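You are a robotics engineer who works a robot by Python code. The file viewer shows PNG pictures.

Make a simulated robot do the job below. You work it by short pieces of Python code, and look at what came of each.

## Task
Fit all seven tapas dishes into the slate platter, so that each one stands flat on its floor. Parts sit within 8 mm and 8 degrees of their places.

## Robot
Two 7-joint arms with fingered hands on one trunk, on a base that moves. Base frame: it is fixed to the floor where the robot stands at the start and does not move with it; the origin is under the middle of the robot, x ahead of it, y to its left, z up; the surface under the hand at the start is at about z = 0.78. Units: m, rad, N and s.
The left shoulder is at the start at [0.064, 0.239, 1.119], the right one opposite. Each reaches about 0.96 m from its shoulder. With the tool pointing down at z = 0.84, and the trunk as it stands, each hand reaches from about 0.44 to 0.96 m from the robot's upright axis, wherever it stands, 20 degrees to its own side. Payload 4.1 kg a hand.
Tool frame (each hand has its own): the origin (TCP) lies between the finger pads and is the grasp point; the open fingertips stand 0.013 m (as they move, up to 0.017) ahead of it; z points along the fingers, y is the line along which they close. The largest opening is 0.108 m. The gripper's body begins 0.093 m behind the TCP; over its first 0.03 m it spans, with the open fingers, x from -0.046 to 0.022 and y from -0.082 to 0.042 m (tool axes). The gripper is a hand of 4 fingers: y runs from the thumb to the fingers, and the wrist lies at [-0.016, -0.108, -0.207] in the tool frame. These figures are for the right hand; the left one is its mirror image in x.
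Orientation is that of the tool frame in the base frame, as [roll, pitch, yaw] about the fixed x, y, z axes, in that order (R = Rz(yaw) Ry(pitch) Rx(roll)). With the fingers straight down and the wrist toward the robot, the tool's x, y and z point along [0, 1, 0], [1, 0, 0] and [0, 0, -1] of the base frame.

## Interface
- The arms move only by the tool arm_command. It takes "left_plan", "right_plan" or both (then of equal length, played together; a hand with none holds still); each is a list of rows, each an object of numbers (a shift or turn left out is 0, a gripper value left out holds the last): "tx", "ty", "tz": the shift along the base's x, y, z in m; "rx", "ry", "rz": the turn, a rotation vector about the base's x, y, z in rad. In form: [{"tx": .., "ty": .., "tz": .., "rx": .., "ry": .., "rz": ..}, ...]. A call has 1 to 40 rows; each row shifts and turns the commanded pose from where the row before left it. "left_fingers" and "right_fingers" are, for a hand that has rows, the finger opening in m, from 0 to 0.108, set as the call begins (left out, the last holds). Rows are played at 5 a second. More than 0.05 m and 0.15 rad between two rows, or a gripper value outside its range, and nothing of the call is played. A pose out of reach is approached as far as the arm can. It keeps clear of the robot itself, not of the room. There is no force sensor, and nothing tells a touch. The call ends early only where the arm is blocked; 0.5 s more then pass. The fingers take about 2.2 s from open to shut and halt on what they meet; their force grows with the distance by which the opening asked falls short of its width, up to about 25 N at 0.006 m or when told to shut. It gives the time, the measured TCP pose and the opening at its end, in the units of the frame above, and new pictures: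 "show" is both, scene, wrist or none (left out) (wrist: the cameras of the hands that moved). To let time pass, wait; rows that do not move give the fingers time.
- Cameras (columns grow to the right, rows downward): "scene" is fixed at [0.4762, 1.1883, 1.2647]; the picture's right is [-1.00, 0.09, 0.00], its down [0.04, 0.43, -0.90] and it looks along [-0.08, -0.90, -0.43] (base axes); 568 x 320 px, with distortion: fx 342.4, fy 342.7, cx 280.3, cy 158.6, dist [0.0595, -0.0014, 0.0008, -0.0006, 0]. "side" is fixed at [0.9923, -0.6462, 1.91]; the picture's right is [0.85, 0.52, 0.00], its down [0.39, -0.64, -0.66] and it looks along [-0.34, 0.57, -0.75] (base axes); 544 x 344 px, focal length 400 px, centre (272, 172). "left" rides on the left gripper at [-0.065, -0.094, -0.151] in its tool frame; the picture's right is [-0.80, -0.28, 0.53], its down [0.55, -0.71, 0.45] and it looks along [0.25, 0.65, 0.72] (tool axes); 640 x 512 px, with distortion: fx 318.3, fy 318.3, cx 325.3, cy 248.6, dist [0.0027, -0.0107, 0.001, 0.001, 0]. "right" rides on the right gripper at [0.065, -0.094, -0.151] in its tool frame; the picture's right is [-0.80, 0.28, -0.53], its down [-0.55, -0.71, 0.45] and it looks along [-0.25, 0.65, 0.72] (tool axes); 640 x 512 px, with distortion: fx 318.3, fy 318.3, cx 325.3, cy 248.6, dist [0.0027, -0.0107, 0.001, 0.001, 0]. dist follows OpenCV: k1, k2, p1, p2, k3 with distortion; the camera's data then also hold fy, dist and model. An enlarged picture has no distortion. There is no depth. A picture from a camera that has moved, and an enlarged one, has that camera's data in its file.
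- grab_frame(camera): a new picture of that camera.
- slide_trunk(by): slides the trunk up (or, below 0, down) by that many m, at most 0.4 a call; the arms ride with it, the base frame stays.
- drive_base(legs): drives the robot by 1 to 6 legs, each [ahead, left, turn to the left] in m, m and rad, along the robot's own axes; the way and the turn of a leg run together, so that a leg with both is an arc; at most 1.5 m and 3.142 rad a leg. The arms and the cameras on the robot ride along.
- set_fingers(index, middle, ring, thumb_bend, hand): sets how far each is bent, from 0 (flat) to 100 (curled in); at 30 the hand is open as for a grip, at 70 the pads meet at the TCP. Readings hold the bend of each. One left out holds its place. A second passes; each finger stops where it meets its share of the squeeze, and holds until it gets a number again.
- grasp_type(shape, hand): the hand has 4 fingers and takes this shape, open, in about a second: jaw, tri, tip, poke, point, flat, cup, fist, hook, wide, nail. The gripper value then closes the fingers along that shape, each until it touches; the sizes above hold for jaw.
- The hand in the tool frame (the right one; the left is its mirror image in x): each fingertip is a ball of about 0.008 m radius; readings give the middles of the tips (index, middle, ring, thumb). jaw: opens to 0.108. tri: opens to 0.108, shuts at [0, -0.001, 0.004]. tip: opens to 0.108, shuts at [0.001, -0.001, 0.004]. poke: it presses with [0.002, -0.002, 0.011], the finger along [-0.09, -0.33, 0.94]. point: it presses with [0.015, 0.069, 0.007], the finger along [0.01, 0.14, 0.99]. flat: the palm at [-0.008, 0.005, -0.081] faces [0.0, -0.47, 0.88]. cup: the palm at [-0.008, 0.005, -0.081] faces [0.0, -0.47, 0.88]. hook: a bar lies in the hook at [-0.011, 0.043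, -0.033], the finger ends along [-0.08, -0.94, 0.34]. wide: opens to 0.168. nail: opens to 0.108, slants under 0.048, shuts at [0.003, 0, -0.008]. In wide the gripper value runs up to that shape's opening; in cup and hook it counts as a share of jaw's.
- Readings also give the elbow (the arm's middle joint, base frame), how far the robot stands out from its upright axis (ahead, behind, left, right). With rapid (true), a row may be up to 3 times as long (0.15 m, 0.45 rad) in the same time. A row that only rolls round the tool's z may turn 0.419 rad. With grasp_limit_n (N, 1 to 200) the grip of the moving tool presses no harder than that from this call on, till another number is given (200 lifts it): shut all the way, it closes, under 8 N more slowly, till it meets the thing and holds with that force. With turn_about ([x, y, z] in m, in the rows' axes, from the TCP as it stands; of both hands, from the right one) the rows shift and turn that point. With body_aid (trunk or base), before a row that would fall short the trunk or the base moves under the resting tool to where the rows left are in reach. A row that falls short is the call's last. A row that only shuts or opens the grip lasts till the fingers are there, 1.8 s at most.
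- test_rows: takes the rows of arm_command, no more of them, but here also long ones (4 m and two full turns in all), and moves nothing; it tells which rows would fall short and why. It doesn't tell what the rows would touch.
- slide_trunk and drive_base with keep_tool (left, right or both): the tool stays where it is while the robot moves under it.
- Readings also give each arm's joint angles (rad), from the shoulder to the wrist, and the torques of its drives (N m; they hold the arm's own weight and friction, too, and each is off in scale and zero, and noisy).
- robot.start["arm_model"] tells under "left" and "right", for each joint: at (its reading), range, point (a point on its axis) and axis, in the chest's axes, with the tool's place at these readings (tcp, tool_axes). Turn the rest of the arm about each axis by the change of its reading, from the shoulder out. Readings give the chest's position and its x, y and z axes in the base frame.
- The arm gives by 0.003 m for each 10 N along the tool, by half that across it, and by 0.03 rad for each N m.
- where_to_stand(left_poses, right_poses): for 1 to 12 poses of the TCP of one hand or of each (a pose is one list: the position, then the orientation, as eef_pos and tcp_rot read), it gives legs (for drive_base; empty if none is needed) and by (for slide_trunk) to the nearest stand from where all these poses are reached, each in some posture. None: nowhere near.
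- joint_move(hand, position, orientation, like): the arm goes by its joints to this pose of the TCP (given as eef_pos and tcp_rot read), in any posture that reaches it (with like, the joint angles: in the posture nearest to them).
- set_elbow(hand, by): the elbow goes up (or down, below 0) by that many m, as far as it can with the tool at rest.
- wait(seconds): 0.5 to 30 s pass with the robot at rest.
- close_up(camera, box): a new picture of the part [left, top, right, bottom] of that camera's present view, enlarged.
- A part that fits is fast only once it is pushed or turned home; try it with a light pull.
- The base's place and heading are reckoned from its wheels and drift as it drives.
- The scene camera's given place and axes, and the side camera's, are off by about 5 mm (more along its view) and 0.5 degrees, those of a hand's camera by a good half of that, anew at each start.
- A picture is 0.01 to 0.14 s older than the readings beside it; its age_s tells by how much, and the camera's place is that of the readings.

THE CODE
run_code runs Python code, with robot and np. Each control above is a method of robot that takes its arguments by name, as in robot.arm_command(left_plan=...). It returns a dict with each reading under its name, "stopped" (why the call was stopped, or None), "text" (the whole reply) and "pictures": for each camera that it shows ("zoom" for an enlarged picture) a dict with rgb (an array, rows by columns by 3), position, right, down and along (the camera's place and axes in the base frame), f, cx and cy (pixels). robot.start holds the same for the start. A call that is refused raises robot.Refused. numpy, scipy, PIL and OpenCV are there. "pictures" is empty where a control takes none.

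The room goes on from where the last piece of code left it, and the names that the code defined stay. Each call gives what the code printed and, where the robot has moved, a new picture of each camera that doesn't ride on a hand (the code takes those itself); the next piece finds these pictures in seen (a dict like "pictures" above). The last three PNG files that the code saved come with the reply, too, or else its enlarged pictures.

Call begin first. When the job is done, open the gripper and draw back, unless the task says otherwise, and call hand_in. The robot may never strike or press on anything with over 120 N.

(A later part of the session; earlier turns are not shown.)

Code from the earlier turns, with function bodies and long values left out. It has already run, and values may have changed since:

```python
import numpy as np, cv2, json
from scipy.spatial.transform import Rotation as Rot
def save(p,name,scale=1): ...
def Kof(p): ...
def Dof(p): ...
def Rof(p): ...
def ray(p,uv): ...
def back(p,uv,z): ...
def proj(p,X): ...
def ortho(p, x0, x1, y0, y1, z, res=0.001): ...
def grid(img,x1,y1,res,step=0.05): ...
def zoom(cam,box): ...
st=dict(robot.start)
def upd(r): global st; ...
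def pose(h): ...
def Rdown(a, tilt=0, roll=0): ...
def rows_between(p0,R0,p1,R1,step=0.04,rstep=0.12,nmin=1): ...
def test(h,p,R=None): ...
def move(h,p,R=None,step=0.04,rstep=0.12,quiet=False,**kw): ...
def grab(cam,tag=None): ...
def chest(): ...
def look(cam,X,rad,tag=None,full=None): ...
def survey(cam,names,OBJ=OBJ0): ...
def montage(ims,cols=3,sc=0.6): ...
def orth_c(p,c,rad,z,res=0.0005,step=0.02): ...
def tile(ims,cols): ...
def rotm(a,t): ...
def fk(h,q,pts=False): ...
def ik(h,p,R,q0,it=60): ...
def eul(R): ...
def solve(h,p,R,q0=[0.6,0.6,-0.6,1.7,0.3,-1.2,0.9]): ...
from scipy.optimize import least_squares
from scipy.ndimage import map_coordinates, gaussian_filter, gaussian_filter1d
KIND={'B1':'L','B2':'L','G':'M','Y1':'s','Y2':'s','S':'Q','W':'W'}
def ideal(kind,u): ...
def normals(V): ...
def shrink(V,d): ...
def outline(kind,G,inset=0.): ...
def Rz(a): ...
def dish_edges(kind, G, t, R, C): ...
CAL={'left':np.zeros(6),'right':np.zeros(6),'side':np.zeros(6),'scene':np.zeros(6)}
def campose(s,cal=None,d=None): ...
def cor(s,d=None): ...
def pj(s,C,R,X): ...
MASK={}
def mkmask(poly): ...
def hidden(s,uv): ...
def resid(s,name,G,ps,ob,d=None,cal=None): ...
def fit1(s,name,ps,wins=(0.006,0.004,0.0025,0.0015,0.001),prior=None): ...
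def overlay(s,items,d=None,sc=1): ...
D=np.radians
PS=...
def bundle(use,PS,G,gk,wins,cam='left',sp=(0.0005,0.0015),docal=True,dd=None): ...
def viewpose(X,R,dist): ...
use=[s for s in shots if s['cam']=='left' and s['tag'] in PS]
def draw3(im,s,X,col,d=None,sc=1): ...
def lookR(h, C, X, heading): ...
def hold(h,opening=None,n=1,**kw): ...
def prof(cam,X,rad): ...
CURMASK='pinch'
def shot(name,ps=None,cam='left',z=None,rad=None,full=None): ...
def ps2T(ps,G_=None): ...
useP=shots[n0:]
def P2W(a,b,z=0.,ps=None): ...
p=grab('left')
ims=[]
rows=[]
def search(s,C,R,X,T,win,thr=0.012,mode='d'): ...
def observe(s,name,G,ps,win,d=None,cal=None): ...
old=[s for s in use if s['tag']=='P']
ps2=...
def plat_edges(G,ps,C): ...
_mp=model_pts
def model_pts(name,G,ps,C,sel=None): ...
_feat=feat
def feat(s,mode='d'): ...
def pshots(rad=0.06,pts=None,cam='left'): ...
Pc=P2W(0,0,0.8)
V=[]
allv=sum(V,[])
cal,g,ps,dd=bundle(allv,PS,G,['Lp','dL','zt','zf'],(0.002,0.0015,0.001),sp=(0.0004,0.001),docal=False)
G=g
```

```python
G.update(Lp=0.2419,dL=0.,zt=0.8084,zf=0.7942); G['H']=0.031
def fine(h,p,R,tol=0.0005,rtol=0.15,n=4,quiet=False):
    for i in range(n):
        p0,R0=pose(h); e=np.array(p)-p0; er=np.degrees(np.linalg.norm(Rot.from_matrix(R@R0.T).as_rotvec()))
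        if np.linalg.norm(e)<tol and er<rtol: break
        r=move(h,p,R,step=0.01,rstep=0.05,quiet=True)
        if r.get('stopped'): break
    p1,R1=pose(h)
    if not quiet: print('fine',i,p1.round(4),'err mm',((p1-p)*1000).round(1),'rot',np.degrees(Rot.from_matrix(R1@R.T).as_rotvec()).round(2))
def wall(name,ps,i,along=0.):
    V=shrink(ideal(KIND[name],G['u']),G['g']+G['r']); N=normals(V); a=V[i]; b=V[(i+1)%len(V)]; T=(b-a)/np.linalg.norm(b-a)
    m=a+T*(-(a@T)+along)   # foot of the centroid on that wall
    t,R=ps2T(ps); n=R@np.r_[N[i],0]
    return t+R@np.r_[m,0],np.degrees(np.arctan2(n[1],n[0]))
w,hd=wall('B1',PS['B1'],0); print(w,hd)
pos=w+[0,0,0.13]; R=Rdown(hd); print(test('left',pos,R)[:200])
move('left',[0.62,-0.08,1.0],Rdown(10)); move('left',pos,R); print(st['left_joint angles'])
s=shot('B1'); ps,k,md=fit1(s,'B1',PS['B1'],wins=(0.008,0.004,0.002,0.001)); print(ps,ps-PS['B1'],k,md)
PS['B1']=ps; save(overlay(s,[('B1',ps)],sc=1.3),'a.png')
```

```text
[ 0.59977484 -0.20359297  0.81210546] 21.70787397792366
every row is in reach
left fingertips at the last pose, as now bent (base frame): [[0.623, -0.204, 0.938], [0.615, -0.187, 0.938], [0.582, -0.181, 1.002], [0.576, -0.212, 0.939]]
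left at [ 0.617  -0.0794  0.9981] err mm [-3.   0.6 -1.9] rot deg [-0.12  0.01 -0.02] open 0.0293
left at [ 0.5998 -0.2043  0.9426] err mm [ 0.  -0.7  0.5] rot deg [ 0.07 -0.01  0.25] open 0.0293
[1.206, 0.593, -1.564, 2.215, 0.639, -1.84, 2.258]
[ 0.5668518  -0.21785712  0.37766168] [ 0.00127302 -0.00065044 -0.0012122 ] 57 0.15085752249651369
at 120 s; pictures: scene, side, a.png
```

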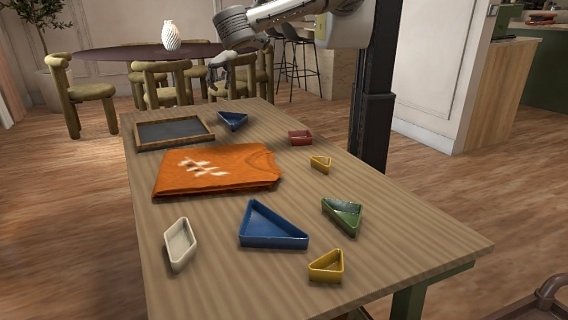

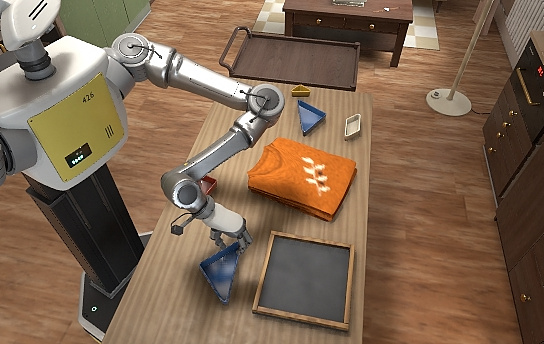

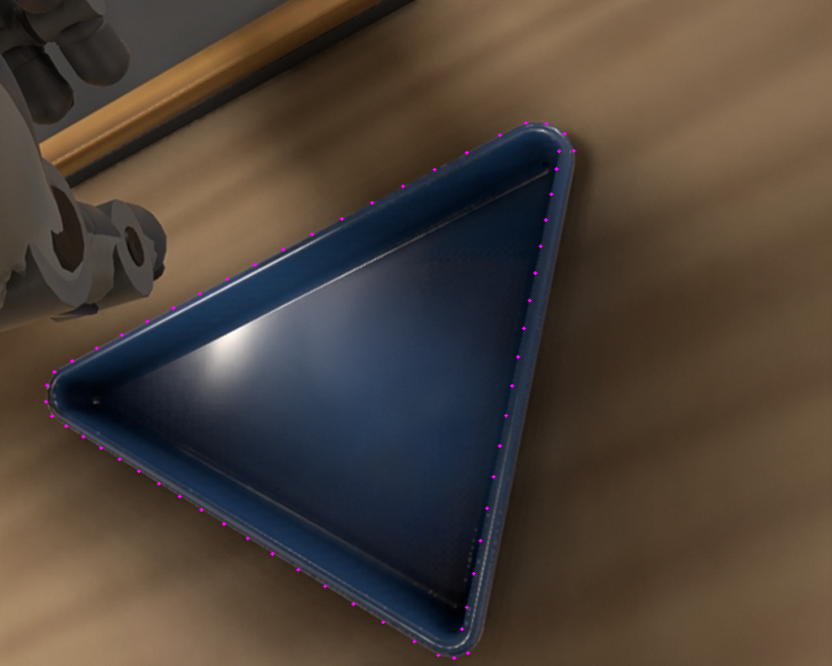

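```python
def T2ps(t,R):
    th=np.arctan2(R[1,0]-R[0,1],R[0,0]+R[1,1]); rv=cv2.Rodrigues(Rz(th).T@R)[0].ravel()
    return np.array([t[0],t[1],th,t[2],rv[0],rv[1]])
def fmt(ps): return ' '.join(['%.4f %.4f th %.2f'%(ps[0],ps[1],np.degrees(ps[2]))]+(['z %.4f'%ps[3]] if len(ps)>3 else [])+(['tilt %.2f %.2f'%(np.degrees(ps[4]),np.degrees(ps[5]))] if len(ps)>4 else []))
HELD={}
def sethold(name,ps):
    t,R=ps2T(ps); p,Rt=pose('left'); HELD.update(name=name,t=Rt.T@(t-p),R=Rt.T@R)
def heldps():
    p,Rt=pose('left'); return T2ps(p+Rt@HELD['t'],Rt@HELD['R'])
def seehold(wins=(0.006,0.004,0.002,0.001),show='a.png',full=None):
    name=HELD['name']; p0=heldps(); s=shot(name,p0,full=full); s['tag']='held'
    ps,k,md=fit1(s,name,p0,wins=wins,prior=[.01,.01,.2,.01,.2,.2])
    print('held',fmt(ps),'| change mm',((ps-p0)[[0,1,3]]*1000).round(1),'deg',np.degrees((ps-p0)[[2,4,5]]).round(2),k,round(md,2)); sethold(name,ps)
    if show: save(overlay(s,[(name,ps)],sc=1.3),show)
    return ps,s
w,hd=wall('B1',PS['B1'],0); R=Rdown(hd)
move('left',w+[0,0,0.03],R,step=0.025,left_fingers=0.022); fine('left',w+[0,0,0.03],R)
move('left',w+[0,0,-0.005],R,step=0.008); fine('left',w+[0,0,-0.005],R)
sethold('B1',PS['B1']); ps,s0=seehold(show=None)
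hold('left',0.0,3); print(st['left_opening'],st['left_fingertips'],st['left_eef_pos'])
ps,s1=seehold(show=None)
move('left',pose('left')[0]+[0,0,0.015],R,step=0.005); print(st['left_opening'],st['left_fingertips'])
ps,s2=seehold()
save(prof('scene',pose('left')[0]+[-0.03,0,0],0.07),'b.png',1.5)
save(grab('left'),'c.png')
```

```text
left at [ 0.6027 -0.2036  0.8435] err mm [1.6 0.7 1.4] rot deg [-0.09  0.37 -0.31] open 0.0231
fine 3 [ 0.6015 -0.2052  0.8426] err mm [ 0.4 -0.9  0.5] rot [-0.03  0.08  0.15]
left at [ 0.6004 -0.2042  0.8074] err mm [-0.7  0.1  0.3] rot deg [ 0.27 -0.05 -0.26] open 0.0231
fine 3 [ 0.6006 -0.2029  0.8071] err mm [-0.5  1.4 -0. ] rot [-0.16  0.4  -0.03]
held 0.5682 -0.2180 th 21.42 z 0.8123 tilt -0.31 -0.21 | change mm [ 1.3 -0.1  0.2] deg [-0.21 -0.31 -0.21] 43 0.09
0.0007 [[-0.0091, 0.0064, 0.0036], [0.01, 0.006, 0.0037], [0.027, -0.0062, -0.0693], [-0.001, -0.0087, 0.0012]] [0.6005, -0.203, 0.8066]
held 0.5607 -0.2181 th 19.12 z 0.8146 tilt -6.40 -14.02 | change mm [-7.3 -0.   2.8] deg [ -2.19  -6.2  -13.87] 35 0.14
left at [ 0.6005 -0.2041  0.8228] err mm [ 0.  -1.1  1.2] rot deg [-0.15 -0.09 -0.14] open 0.0
0.0 [[-0.0089, 0.0067, 0.0036], [0.0085, 0.0053, 0.0036], [0.0291, -0.0043, -0.0702], [-0.001, -0.0087, 0.0012]]
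held 0.5618 -0.2184 th 21.00 z 0.8246 tilt -5.64 -16.99 | change mm [ 1.1  0.8 -5.9] deg [ 1.88  1.03 -2.43] 40 0.13
at 130 s; pictures: scene, side, a.png, b.png, c.png
```

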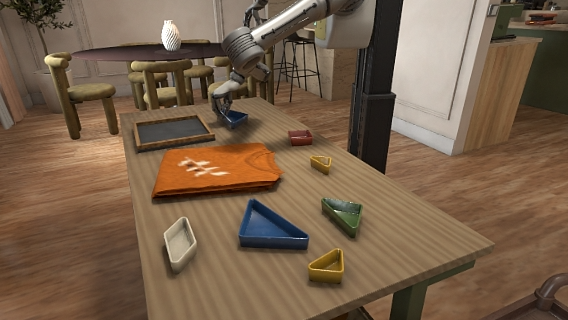

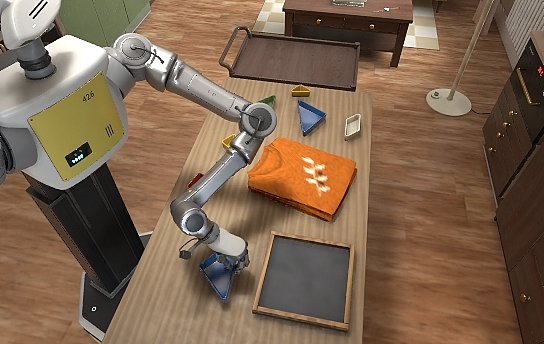

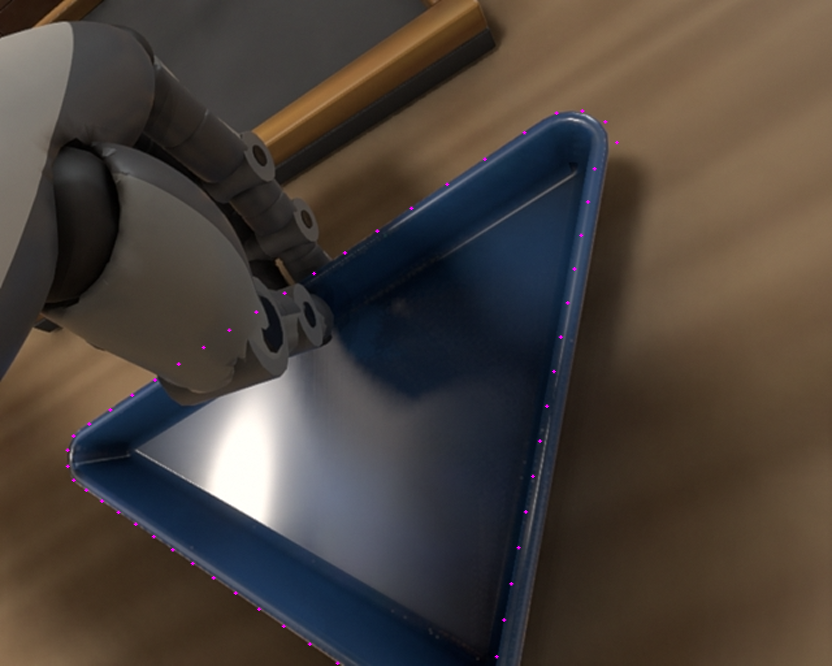

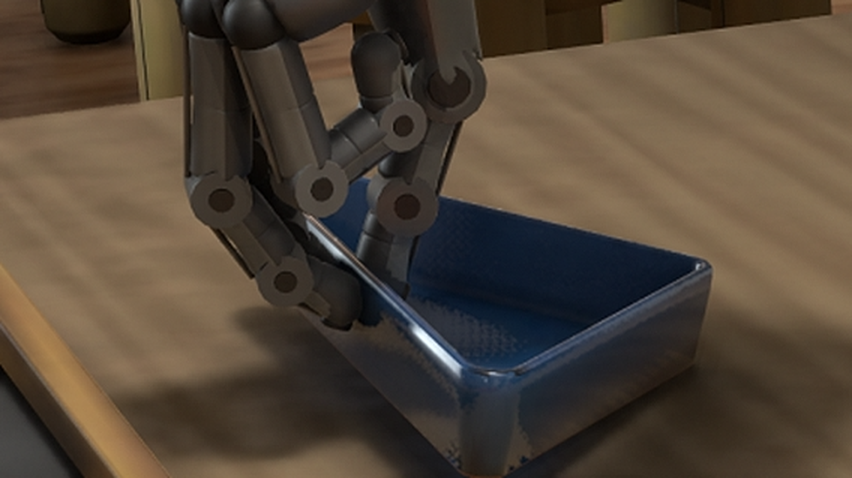

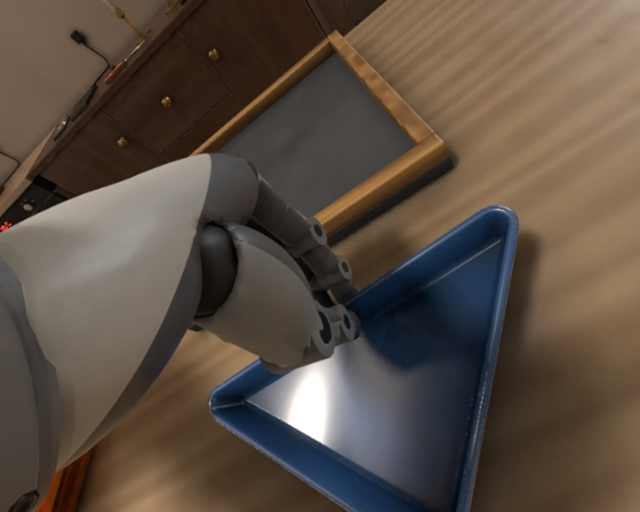

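```python
def score(ss,name,ps):
    tot=0;n=0
    for s in ss:
        o=observe(s,name,G,ps,0.001); r=resid(s,name,G,ps,o); tot+=np.exp(-(r/0.3)**2).sum()
    return tot
def pivot(ps,c,rv):
    t,R=ps2T(ps); Q=cv2.Rodrigues(R@np.array(rv,float))[0]; return T2ps(c+Q@(t-c),Q@R)
def multifit(ss,name,p0,c,axis=1,angs=(-12,-6,0,6,12,18),verbose=False):
    best=[]
    for a in angs:
        for b in(-5,0,5):
            rv=np.zeros(3); rv[axis]=D(a); rv[1-axis]=D(b)
            ps,k,md=fit1(ss,name,pivot(p0,c,rv),wins=(0.006,0.004,0.002,0.001),prior=[.003,.003,.1,.003,.1,.1]); best.append((score(ss,name,ps),ps,k,md))
    best.sort(key=lambda x:-x[0])
    if verbose:
        for b in best[:4]: print(round(b[0],1),fmt(b[1]),b[2],round(b[3],2))
    return best[0][1]
p6=T2ps(*ps2T(PS['B1']))
pa=multifit([s1],'B1',p6,s1['tcp'][0],verbose=True)
p6[3]+=0.016
pb=multifit([s2],'B1',p6,s2['tcp'][0],verbose=True)
sc=prof('scene',pose('left')[0]+[-0.03,0,0],0.07); sd=prof('side',pose('left')[0]+[-0.03,0,0],0.09)
save(tile([overlay(s1,[('B1',pa)]),overlay(s2,[('B1',pb)]),overlay(sc,[('B1',pb)]),overlay(sd,[('B1',pb)])],2),'a.png',1.2)
```

```text
34.4 0.5663 -0.2174 th 21.44 z 0.8117 tilt -1.49 -3.72 42 0.08
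34.4 0.5675 -0.2182 th 21.96 z 0.8122 tilt -0.58 -1.03 42 0.08
34.3 0.5674 -0.2181 th 21.90 z 0.8122 tilt -0.68 -1.27 42 0.08
33.8 0.5671 -0.2180 th 21.77 z 0.8121 tilt -0.91 -1.84 41 0.08
37.0 0.5661 -0.2196 th 22.83 z 0.8234 tilt -1.56 -8.40 42 0.06
37.0 0.5660 -0.2196 th 22.79 z 0.8234 tilt -1.64 -8.54 42 0.07
36.9 0.5660 -0.2196 th 22.78 z 0.8234 tilt -1.66 -8.68 42 0.05
36.9 0.5659 -0.2195 th 22.74 z 0.8234 tilt -1.77 -8.86 42 0.07
at 130 s; pictures: a.png
```

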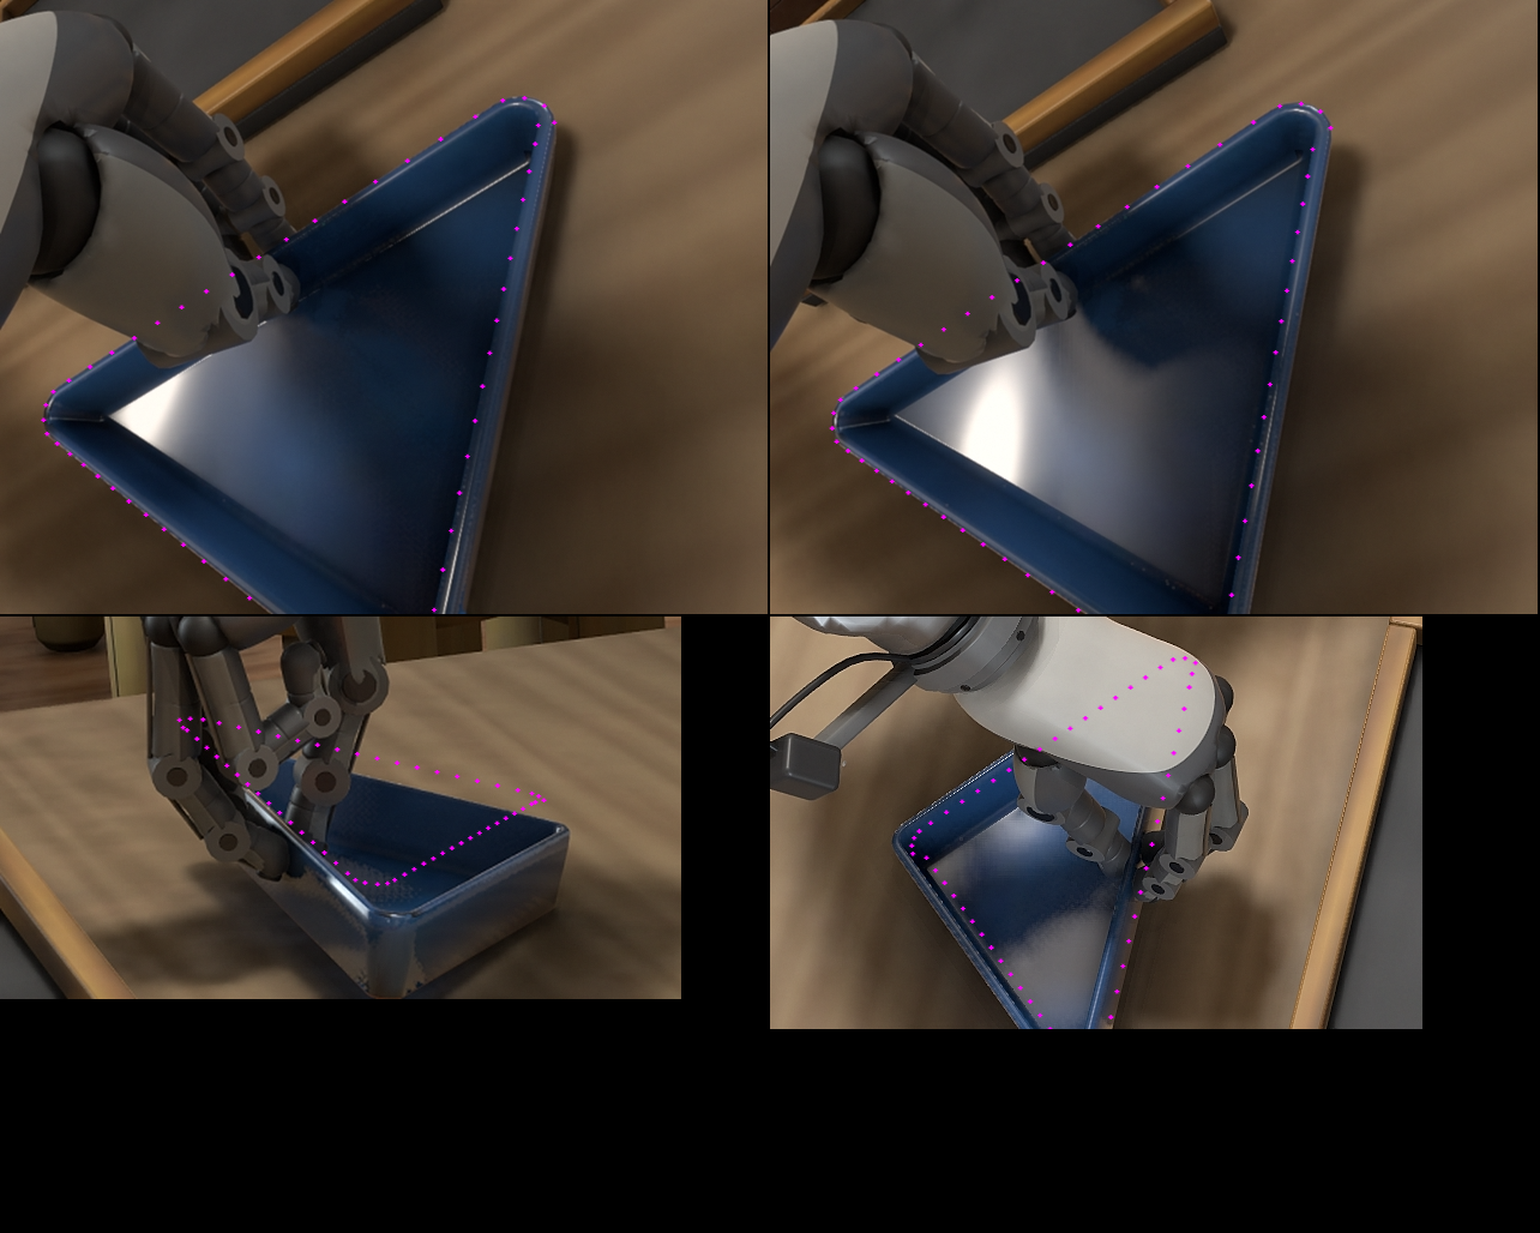

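```python
off=np.array([0.0013,-0.0007,0])
for n in('W','B2','G','Y2'): PS[n]=PS[n]+off
def fshot(cam,name,ps=None,rad=None):
    ps=PS[name] if ps is None else ps
    rad=rad or {'P':0.13,'L':0.09,'M':0.07,'s':0.06,'Q':0.06,'W':0.075}[KIND.get(name,'P')]
    s=prof(cam,[ps[0],ps[1],ps[3] if len(ps)>3 else 0.805],rad); s['tag']=name; return s
def calfix(cam,ss,wins=(0.012,0.008,0.005,0.003,0.002,0.0012)):
    c=CAL[cam].copy()
    for w in wins:
        obs=[observe(s,s['tag'],G,s.get('ps',PS[s['tag']]),w,None,c) for s in ss]
        f=lambda c: np.concatenate([resid(s,s['tag'],G,s.get('ps',PS[s['tag']]),o,None,c) for s,o in zip(ss,obs)]+[c/np.array([.02]*3+[.03]*3)])
        c=least_squares(f,c,loss='cauchy',f_scale=max(0.4,w*200),x_scale=1e-3).x
    print(cam,(c[:3]*1000).round(1),np.degrees(c[3:]).round(2),[(s['tag'],len(o['e']),np.median(np.abs(resid(s,s['tag'],G,s.get('ps',PS[s['tag']]),o,None,c))).round(2)) for s,o in zip(ss,obs)])
    CAL[cam]=c
FS={cam:[fshot(cam,n) for n in('P','W','B2','G','Y2')] for cam in('scene','side')}
save(tile([overlay(s,[(s['tag'],PS[s['tag']])]) for cam in FS for s in FS[cam] if s['tag'] in('P','B2','G')],3),'a.png')
```

```text
at 130 s; pictures: a.png
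```

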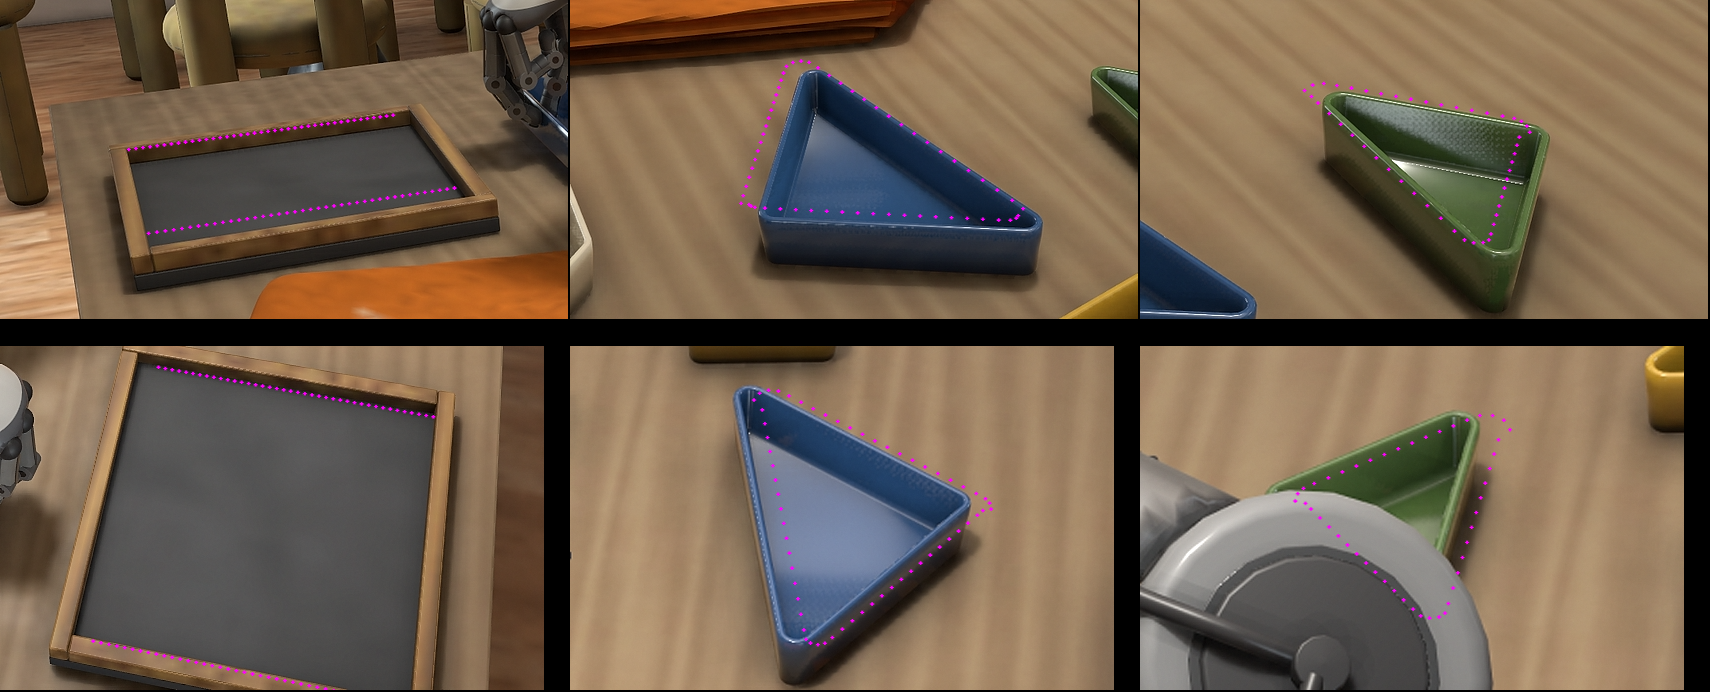

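```python
def model_pts(name,G,ps,C,sel=None):
    if name=='P':
        X,T,N,K=plat_edges(G,ps,C); v=X-C; c=(v*N).sum(1)/np.linalg.norm(v,axis=1); far=np.linalg.norm(v,axis=1)>0.8
        if sel is None: sel=np.where(((K==0)&(c<-0.03))|((K==1)&(c>np.where(far,0.08,0.2))))[0]
        return X[sel],T[sel],sel
    return _mp(name,G,ps,C,sel)
man={'scene':{'B2':(16,8),'G':(17,8),'P':(8,13)},'side':{'B2':(-21,-2),'P':(-16,-2)}}
for cam in man:
    def f(c):
        r=[]
        for s in FS[cam]:
            if s['tag'] in man[cam]:
                X=np.array([[*PS[s['tag']][:2],0.81]]); r+=list((pj(s,*campose(s,c),X)-pj(s,*campose(s,np.zeros(6)),X))[0]-man[cam][s['tag']])
        return np.r_[r,c/np.array([.005]*3+[.009]*3)]
    CAL[cam]=least_squares(f,np.zeros(6),x_scale=1e-3).x
    ss=[s for s in FS[cam] if not(cam=='side' and s['tag']=='G')]
    calfix(cam,ss,wins=(0.005,0.003,0.002,0.0012))
save(tile([overlay(s,[(s['tag'],PS[s['tag']])]) for cam in FS for s in FS[cam] if s['tag'] in('P','B2','W')]+[overlay(sc,[('B1',pb)]),overlay(sd,[('B1',pb)])],3),'a.png')
```

```text
scene [-7.6 -2.6 -1.3] [ 0.16 -0.04  0.41] [('P', 117, np.float64(0.22)), ('W', 52, np.float64(0.06)), ('B2', 60, np.float64(0.3)), ('G', 48, np.float64(0.18)), ('Y2', 36, np.float64(0.12))]
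side [ 0.1 17.6  8.9] [ 0.51  0.38 -0.03] [('P', 150, np.float64(0.35)), ('W', 53, np.float64(0.31)), ('B2', 58, np.float64(0.27)), ('Y2', 36, np.float64(0.17))]
at 130 s; pictures: a.png
```

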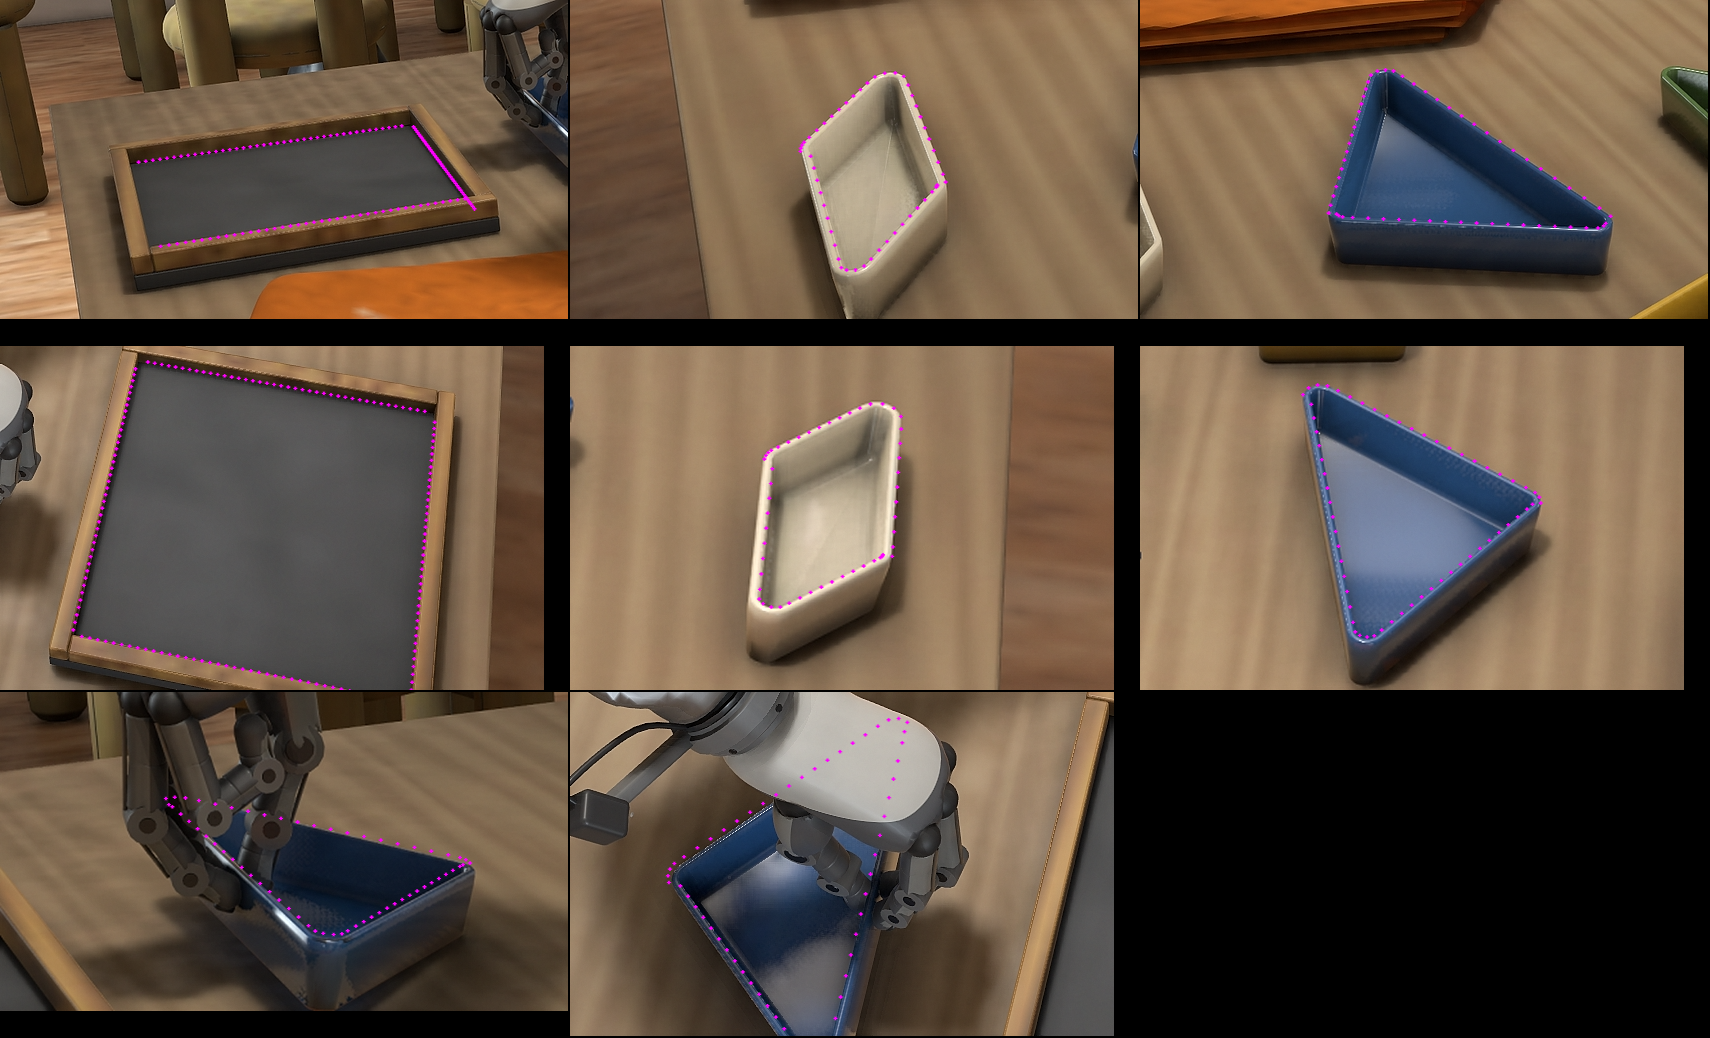

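```python
def fitj(ss,name,ps,wins=(0.005,0.003,0.002,0.001),prior=[.004,.004,.1,.004,.15,.15],sig=0.002):
    # joint fit; each fixed camera gets a free small image shift
    n=len(ps); cams=sorted({s['cam'] for s in ss}-{'left'}); x=np.r_[ps,np.zeros(2*len(cams))]; p0=np.array(ps)
    def dd_(x,s):
        if s['cam']=='left': return None
        i=n+2*cams.index(s['cam']); return np.r_[x[i:i+2],0,0,0,0]
    for w in wins:
        obs=[observe(s,name,G,x[:n],w,dd_(x,s)) for s in ss]
        f=lambda x: np.concatenate([resid(s,name,G,x[:n],o,dd_(x,s)) for s,o in zip(ss,obs)]+[(x[:n]-p0)/np.array(prior[:n])*0.3,x[n:]/sig*0.3])
        x=least_squares(f,x,loss='cauchy',f_scale=max(0.3,w*200),x_scale=np.r_[np.array([1,1,15,1,15,15][:n]),np.ones(2*len(cams))]*1e-3).x
    scs=[np.exp(-(resid(s,name,G,x[:n],observe(s,name,G,x[:n],0.001,dd_(x,s)),dd_(x,s))/0.35)**2).sum() for s in ss]
    return x[:n],scs,[dd_(x,s) for s in ss]
def seehold(angs=(0,),show='a.png',cams=('scene','side'),axis=None):
    name=HELD['name']; p0=heldps(); s=shot(name,p0); s['tag']='held'; ss=[s]+[fshot(c,name,p0,0.085 if KIND[name]=='L' else None) for c in cams]
    p,Rt=pose('left'); ax=ps2T(p0)[1].T@Rt[:,0]; best=[]
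    for a in angs:
        ps,scs,ds=fitj(ss,name,pivot(p0,p,ax*D(a))); best.append((sum(scs),ps,scs,ds))
    best.sort(key=lambda x:-x[0]); _,ps,scs,ds=best[0]
    print('held',fmt(ps),'| change mm',((ps-p0)[[0,1,3]]*1000).round(1),'deg',np.degrees((ps-p0)[[2,4,5]]).round(2),'score',np.round(scs),'shift',[(d[:2]*1000).round(1) for d in ds if d is not None]); sethold(name,ps)
    if show: save(tile([overlay(s,[(name,ps)],d) for s,d in zip(ss,ds)],3),show)
    return ps,ss
sethold('B1',pb)
ps,ss=seehold(show=None)
move('left',pose('left')[0]+[0,0,0.015],R,step=0.005); ps,ss=seehold((-8,-4,0,4),show='a.png')
move('left',pose('left')[0]+[0,0,0.015],R,step=0.005); ps,ss=seehold((-8,-4,0,4),show='b.png'); print(st['left_fingertips'])
```

```text
held 0.5656 -0.2193 th 22.58 z 0.8233 tilt -1.92 -9.70 | change mm [-0.5  0.3 -0.2] deg [-0.25 -0.36 -1.3 ] score [37. 40. 25.] shift [array([ 0. , -1.1]), array([-1.5, -1.3])]
left at [ 0.6002 -0.2036  0.8399] err mm [-0.3  0.5  2.1] rot deg [-0.14 -0.28  0.32] open 0.0
held 0.5686 -0.2231 th 22.66 z 0.8347 tilt -2.98 -17.43 | change mm [ 3.3 -4.  -5.5] deg [-0.37 -1.   -7.56] score [15. 12. 23.] shift [array([-4.1, -2. ]), array([-0.8,  0.5])]
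left at [ 0.5997 -0.2028  0.853 ] err mm [-0.5  0.8 -1.9] rot deg [ 0.01 -0.03 -0.2 ] open 0.0
held 0.5694 -0.2238 th 23.01 z 0.8452 tilt -3.98 -23.00 | change mm [ 1.5 -1.8 -2.7] deg [ 0.89 -1.24 -5.74] score [18. 14. 19.] shift [array([-3.1,  0.2]), array([ 1.2, -0.1])]
[[-0.0094, 0.0093, 0.0066], [0.0107, -0.0097, -0.0038], [0.0291, -0.0043, -0.0702], [-0.0036, 0.0049, -0.0023]]
at 133 s; pictures: scene, side, a.png, b.png
```

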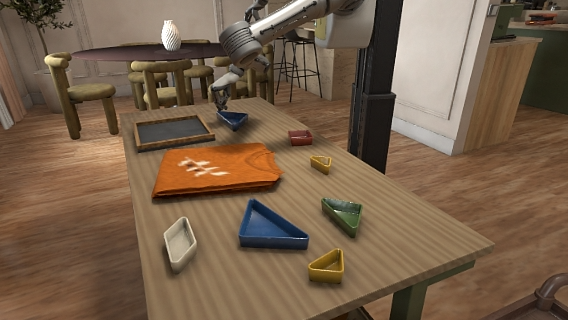

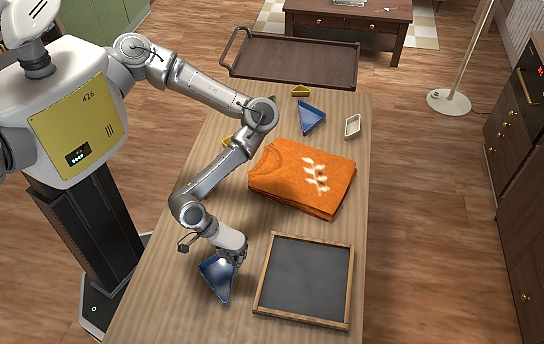

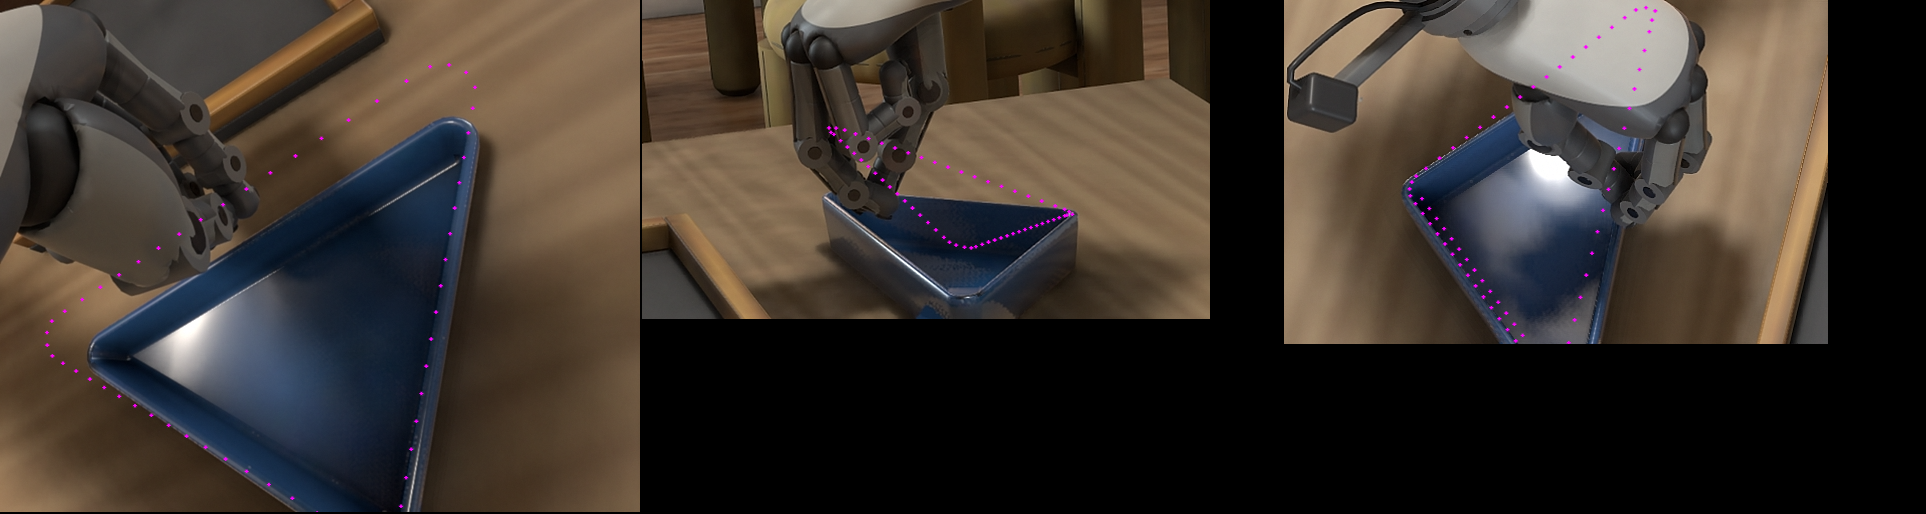

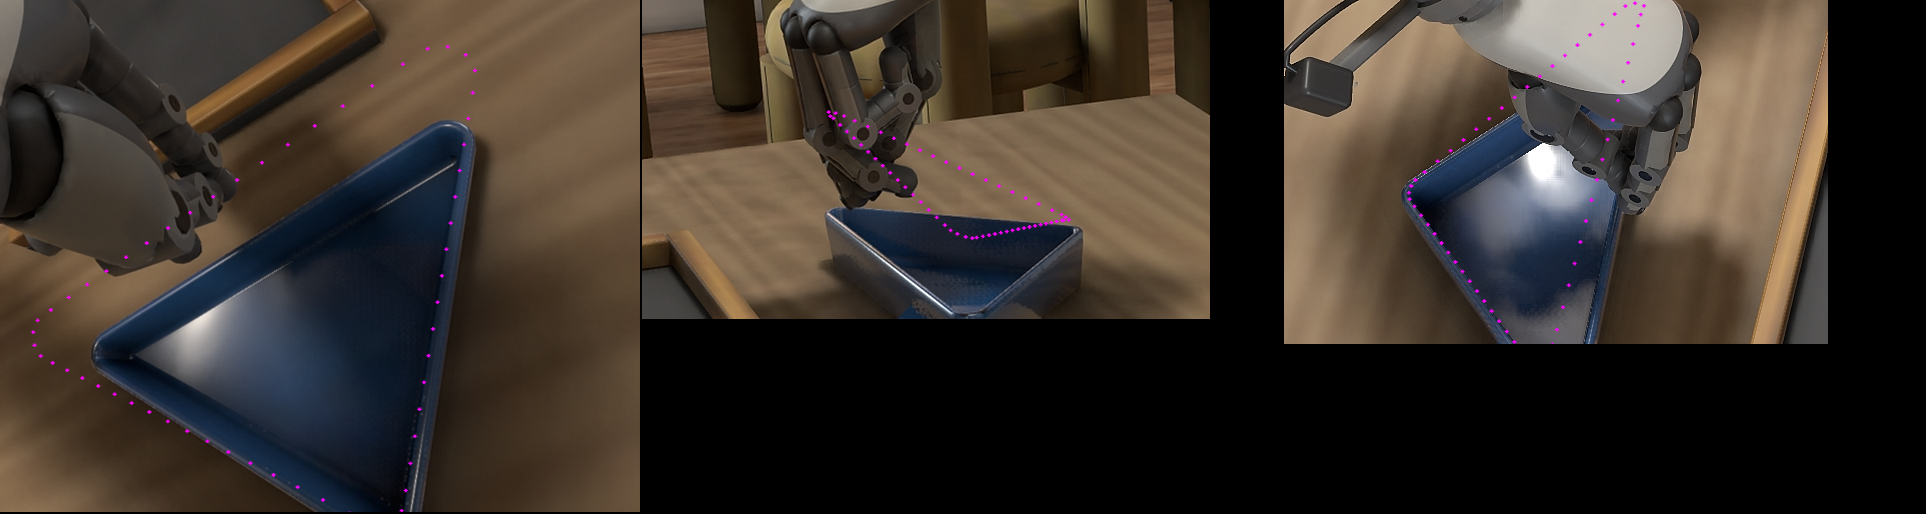

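```python
hold('left',0.02,1)
move('left',pose('left')[0]+[0,0.02,0.085],Rdown(15))
s=shot('B1'); ps,k,md=fit1(s,'B1',PS['B1'],wins=(0.01,0.006,0.003,0.0015,0.001)); print(fmt(ps),ps-PS['B1'],k,md); PS['B1']=ps
move('left',[0.62,0.12,0.95],Rdown(-5))
upd(robot.grasp_type(shape='wide',hand='left')); print(st['left_opening'],st['left_fingertips'],st['left_bend'])
ims=[]
for op in(0.13,0.11,0.08,0.055):
    hold('left',op,2); print(op,st['left_opening'],st['left_fingertips'],st['left_bend'])
    ims.append(prof('scene',pose('left')[0]+[0,0,0.03],0.06)['rgb'])
save(tile(ims,2),'a.png',1.3)
```

```text
left at [ 0.5983 -0.1825  0.9398] err mm [-1.2  0.3  2.1] rot deg [ 0.02  0.16 -0.03] open 0.0195
0.5674 -0.2225 th 23.72 [ 0.0005078  -0.00468597  0.03633196] 76 0.16210941496074108
left at [0.6234 0.1206 0.9497] err mm [ 3.4  0.6 -0.3] rot deg [0.02 0.21 0.37] open 0.0195
0.1565 [[-0.0094, 0.0904, -0.018], [0.0105, 0.0873, -0.0155], [0.0287, 0.0815, -0.0176], [0.0094, -0.088, -0.014]] [13.0, 17.0, 18.0, 0.0]
0.13 0.1304 [[-0.0079, 0.0706, -0.003], [0.0099, 0.0723, -0.0032], [0.0268, 0.0729, -0.0059], [0.0087, -0.0698, -0.004]] [26.0, 25.0, 24.0, 0.0]
0.11 0.1036 [[-0.0085, 0.0634, 0.0027], [0.01, 0.0629, 0.0038], [0.0269, 0.0623, 0.0002], [0.007, -0.0618, 0.0014]] [29.0, 30.0, 29.0, 34.0]
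0.08 0.077 [[-0.0084, 0.0469, 0.0046], [0.0101, 0.0484, 0.0038], [0.0288, 0.048, 0.0], [0.0049, -0.0442, 0.0032]] [41.0, 40.0, 41.0, 42.0]
0.055 0.0552 [[-0.0079, 0.035, 0.0037], [0.0092, 0.0348, 0.0042], [0.028, 0.0358, 0.0003], [0.0029, -0.0348, 0.0029]] [50.0, 49.0, 50.0, 49.0]
at 144 s; pictures: scene, side, a.png
```

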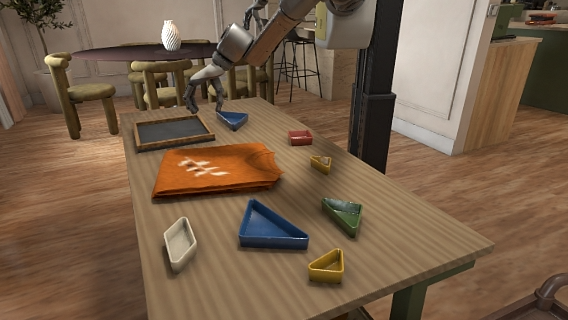

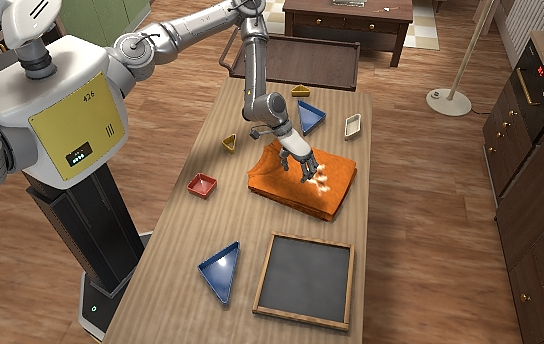

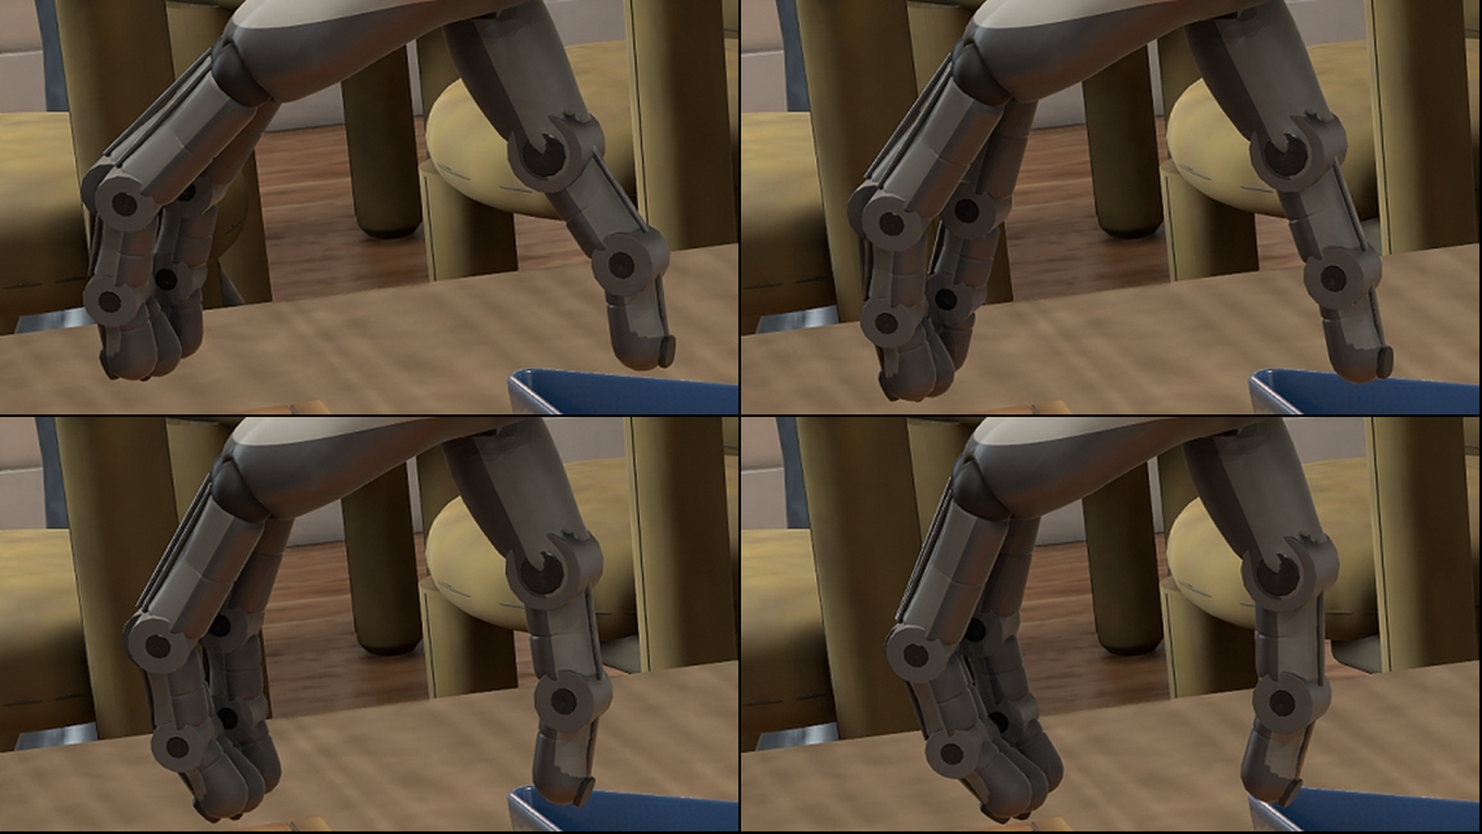

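```python
MASK['wide']=mkmask([(0,225),(110,180),(210,150),(255,155),(305,185),(337,215),(340,245),(312,270),(335,345),(345,370),(392,425),(390,465),(358,470),(315,440),(300,405),(265,400),(195,335),(60,470),(50,512),(0,512)]); CURMASK='wide'
def across(name,ps):
    k=KIND[name]; V=shrink(ideal(k,G['u']),G['g']+G['rc']); xm=V[:,0].max()+G['rc']; xn=V[:,0].min()-G['rc']; t,R=ps2T(ps)
    return t+R@[(xm+xn)/2,0,0],xm-xn
def grasp_pose(c,hd,tilt,roll,tipF,tipT,depth):
    # c: middle between the two outer faces at rim height; thumb on the axis; fingers' middles 'depth' under the rim
    R=Rdown(hd,tilt,roll); F=R@np.array(tipF); T=R@np.array(tipT); n=np.array([np.cos(D(hd)),np.sin(D(hd)),0]); l=np.array([-n[1],n[0],0])
    p=c-n*((F+T)@n/2)-l*(T@l); p[2]=c[2]-depth-F[2]
    return p,R
tips=np.array([[-0.0085,0.0645,0.002],[0.01,0.0645,0.003],[0.0275,0.0645,-0.0008],[0.0072,-0.0645,0.0005]])
c,wd=across('B1',PS['B1']); hd=np.degrees(PS['B1'][2]); print(c,wd)
for ti,ro in[(-3,-4),(-3,4),(3,-4)]:
    p,R=grasp_pose(c,hd,ti,ro,tips[1],tips[3],0.009); print(ti,ro,((G['zr']-(p+tips@R.T)[:,2])*1000).round(1))
```

```text
[ 0.55116591 -0.22965839  0.81210546] 0.11289493069949746
-3 -4 [ 6.7  9.   6.4 13.1]
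-3 4 [ 9.3  9.   4.  13.5]
3 -4 [ 6.7  9.   6.4 -0.4]
at 144 s; pictures: none, as the robot has not moved
```

```python
p,R=grasp_pose(c,hd,-3,-4,tips[1],tips[3],0.009)
t=test('left',p+[0,0,0.06],R); print(t[:200])
hold('left',0.132,1)
move('left',p+[0,0,0.11],R); move('left',p+[0,0,0.035],R,step=0.02); fine('left',p+[0,0,0.035],R,tol=0.001,rtol=0.4,n=2); print(st['left_joint angles'])
s=shot('B1'); ps,k,md=fit1(s,'B1',PS['B1'],wins=(0.004,0.002,0.001)); print(fmt(ps),ps-PS['B1'],k,md); PS['B1']=ps
c,wd=across('B1',PS['B1']); hd=np.degrees(PS['B1'][2]); p,R=grasp_pose(c,hd,-3,-4,tips[1],tips[3],0.009)
move('left',p,R,step=0.008); fine('left',p,R,tol=0.001,rtol=0.4,n=2); print(st['left_fingertips'])
sethold('B1',PS['B1']); ps,ss=seehold()
```

```text
every row is in reach
left fingertips at the last pose, as now bent (base frame): [[0.588, -0.231, 0.86], [0.581, -0.215, 0.859], [0.575, -0.198, 0.861], [0.52, -0.249, 0.856]]
left at [ 0.553  -0.2371  0.9122] err mm [-0.9 -0.8 -1.2] rot deg [ 0.33 -0.36 -0.32] open 0.1326
left at [ 0.5531 -0.2354  0.8381] err mm [-0.8  0.9 -0.3] rot deg [-0.02 -0.14 -0.29] open 0.1326
fine 1 [ 0.5536 -0.2359  0.8378] err mm [-0.3  0.4 -0.6] rot [ 0.09 -0.09  0.17]
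[1.019, 0.433, -1.744, 2.079, 0.342, -1.843, 2.409]
0.5672 -0.2223 th 23.56 [-0.0001812   0.00023838 -0.0028642 ] 27 0.05720463193842881
left at [ 0.5563 -0.2367  0.8038] err mm [ 2.6 -0.7  0.4] rot deg [-0.31  0.11 -0.09] open 0.1326
fine 1 [ 0.5531 -0.2373  0.8025] err mm [-0.6 -1.3 -0.9] rot [-0.37 -0.35 -0.12]
[[-0.0085, 0.0729, -0.0044], [0.0096, 0.073, -0.0036], [0.0274, 0.0742, -0.0062], [0.0094, -0.0725, -0.0039]]
held 0.5681 -0.2208 th 23.96 z 0.8108 tilt -0.18 0.06 | change mm [ 1.   1.6 -1.3] deg [ 0.4  -0.18  0.06] score [16. 33. 24.] shift [array([-0.6,  0.3]), array([ 0.3, -1.6])]
at 153 s; pictures: scene, side, a.png
```

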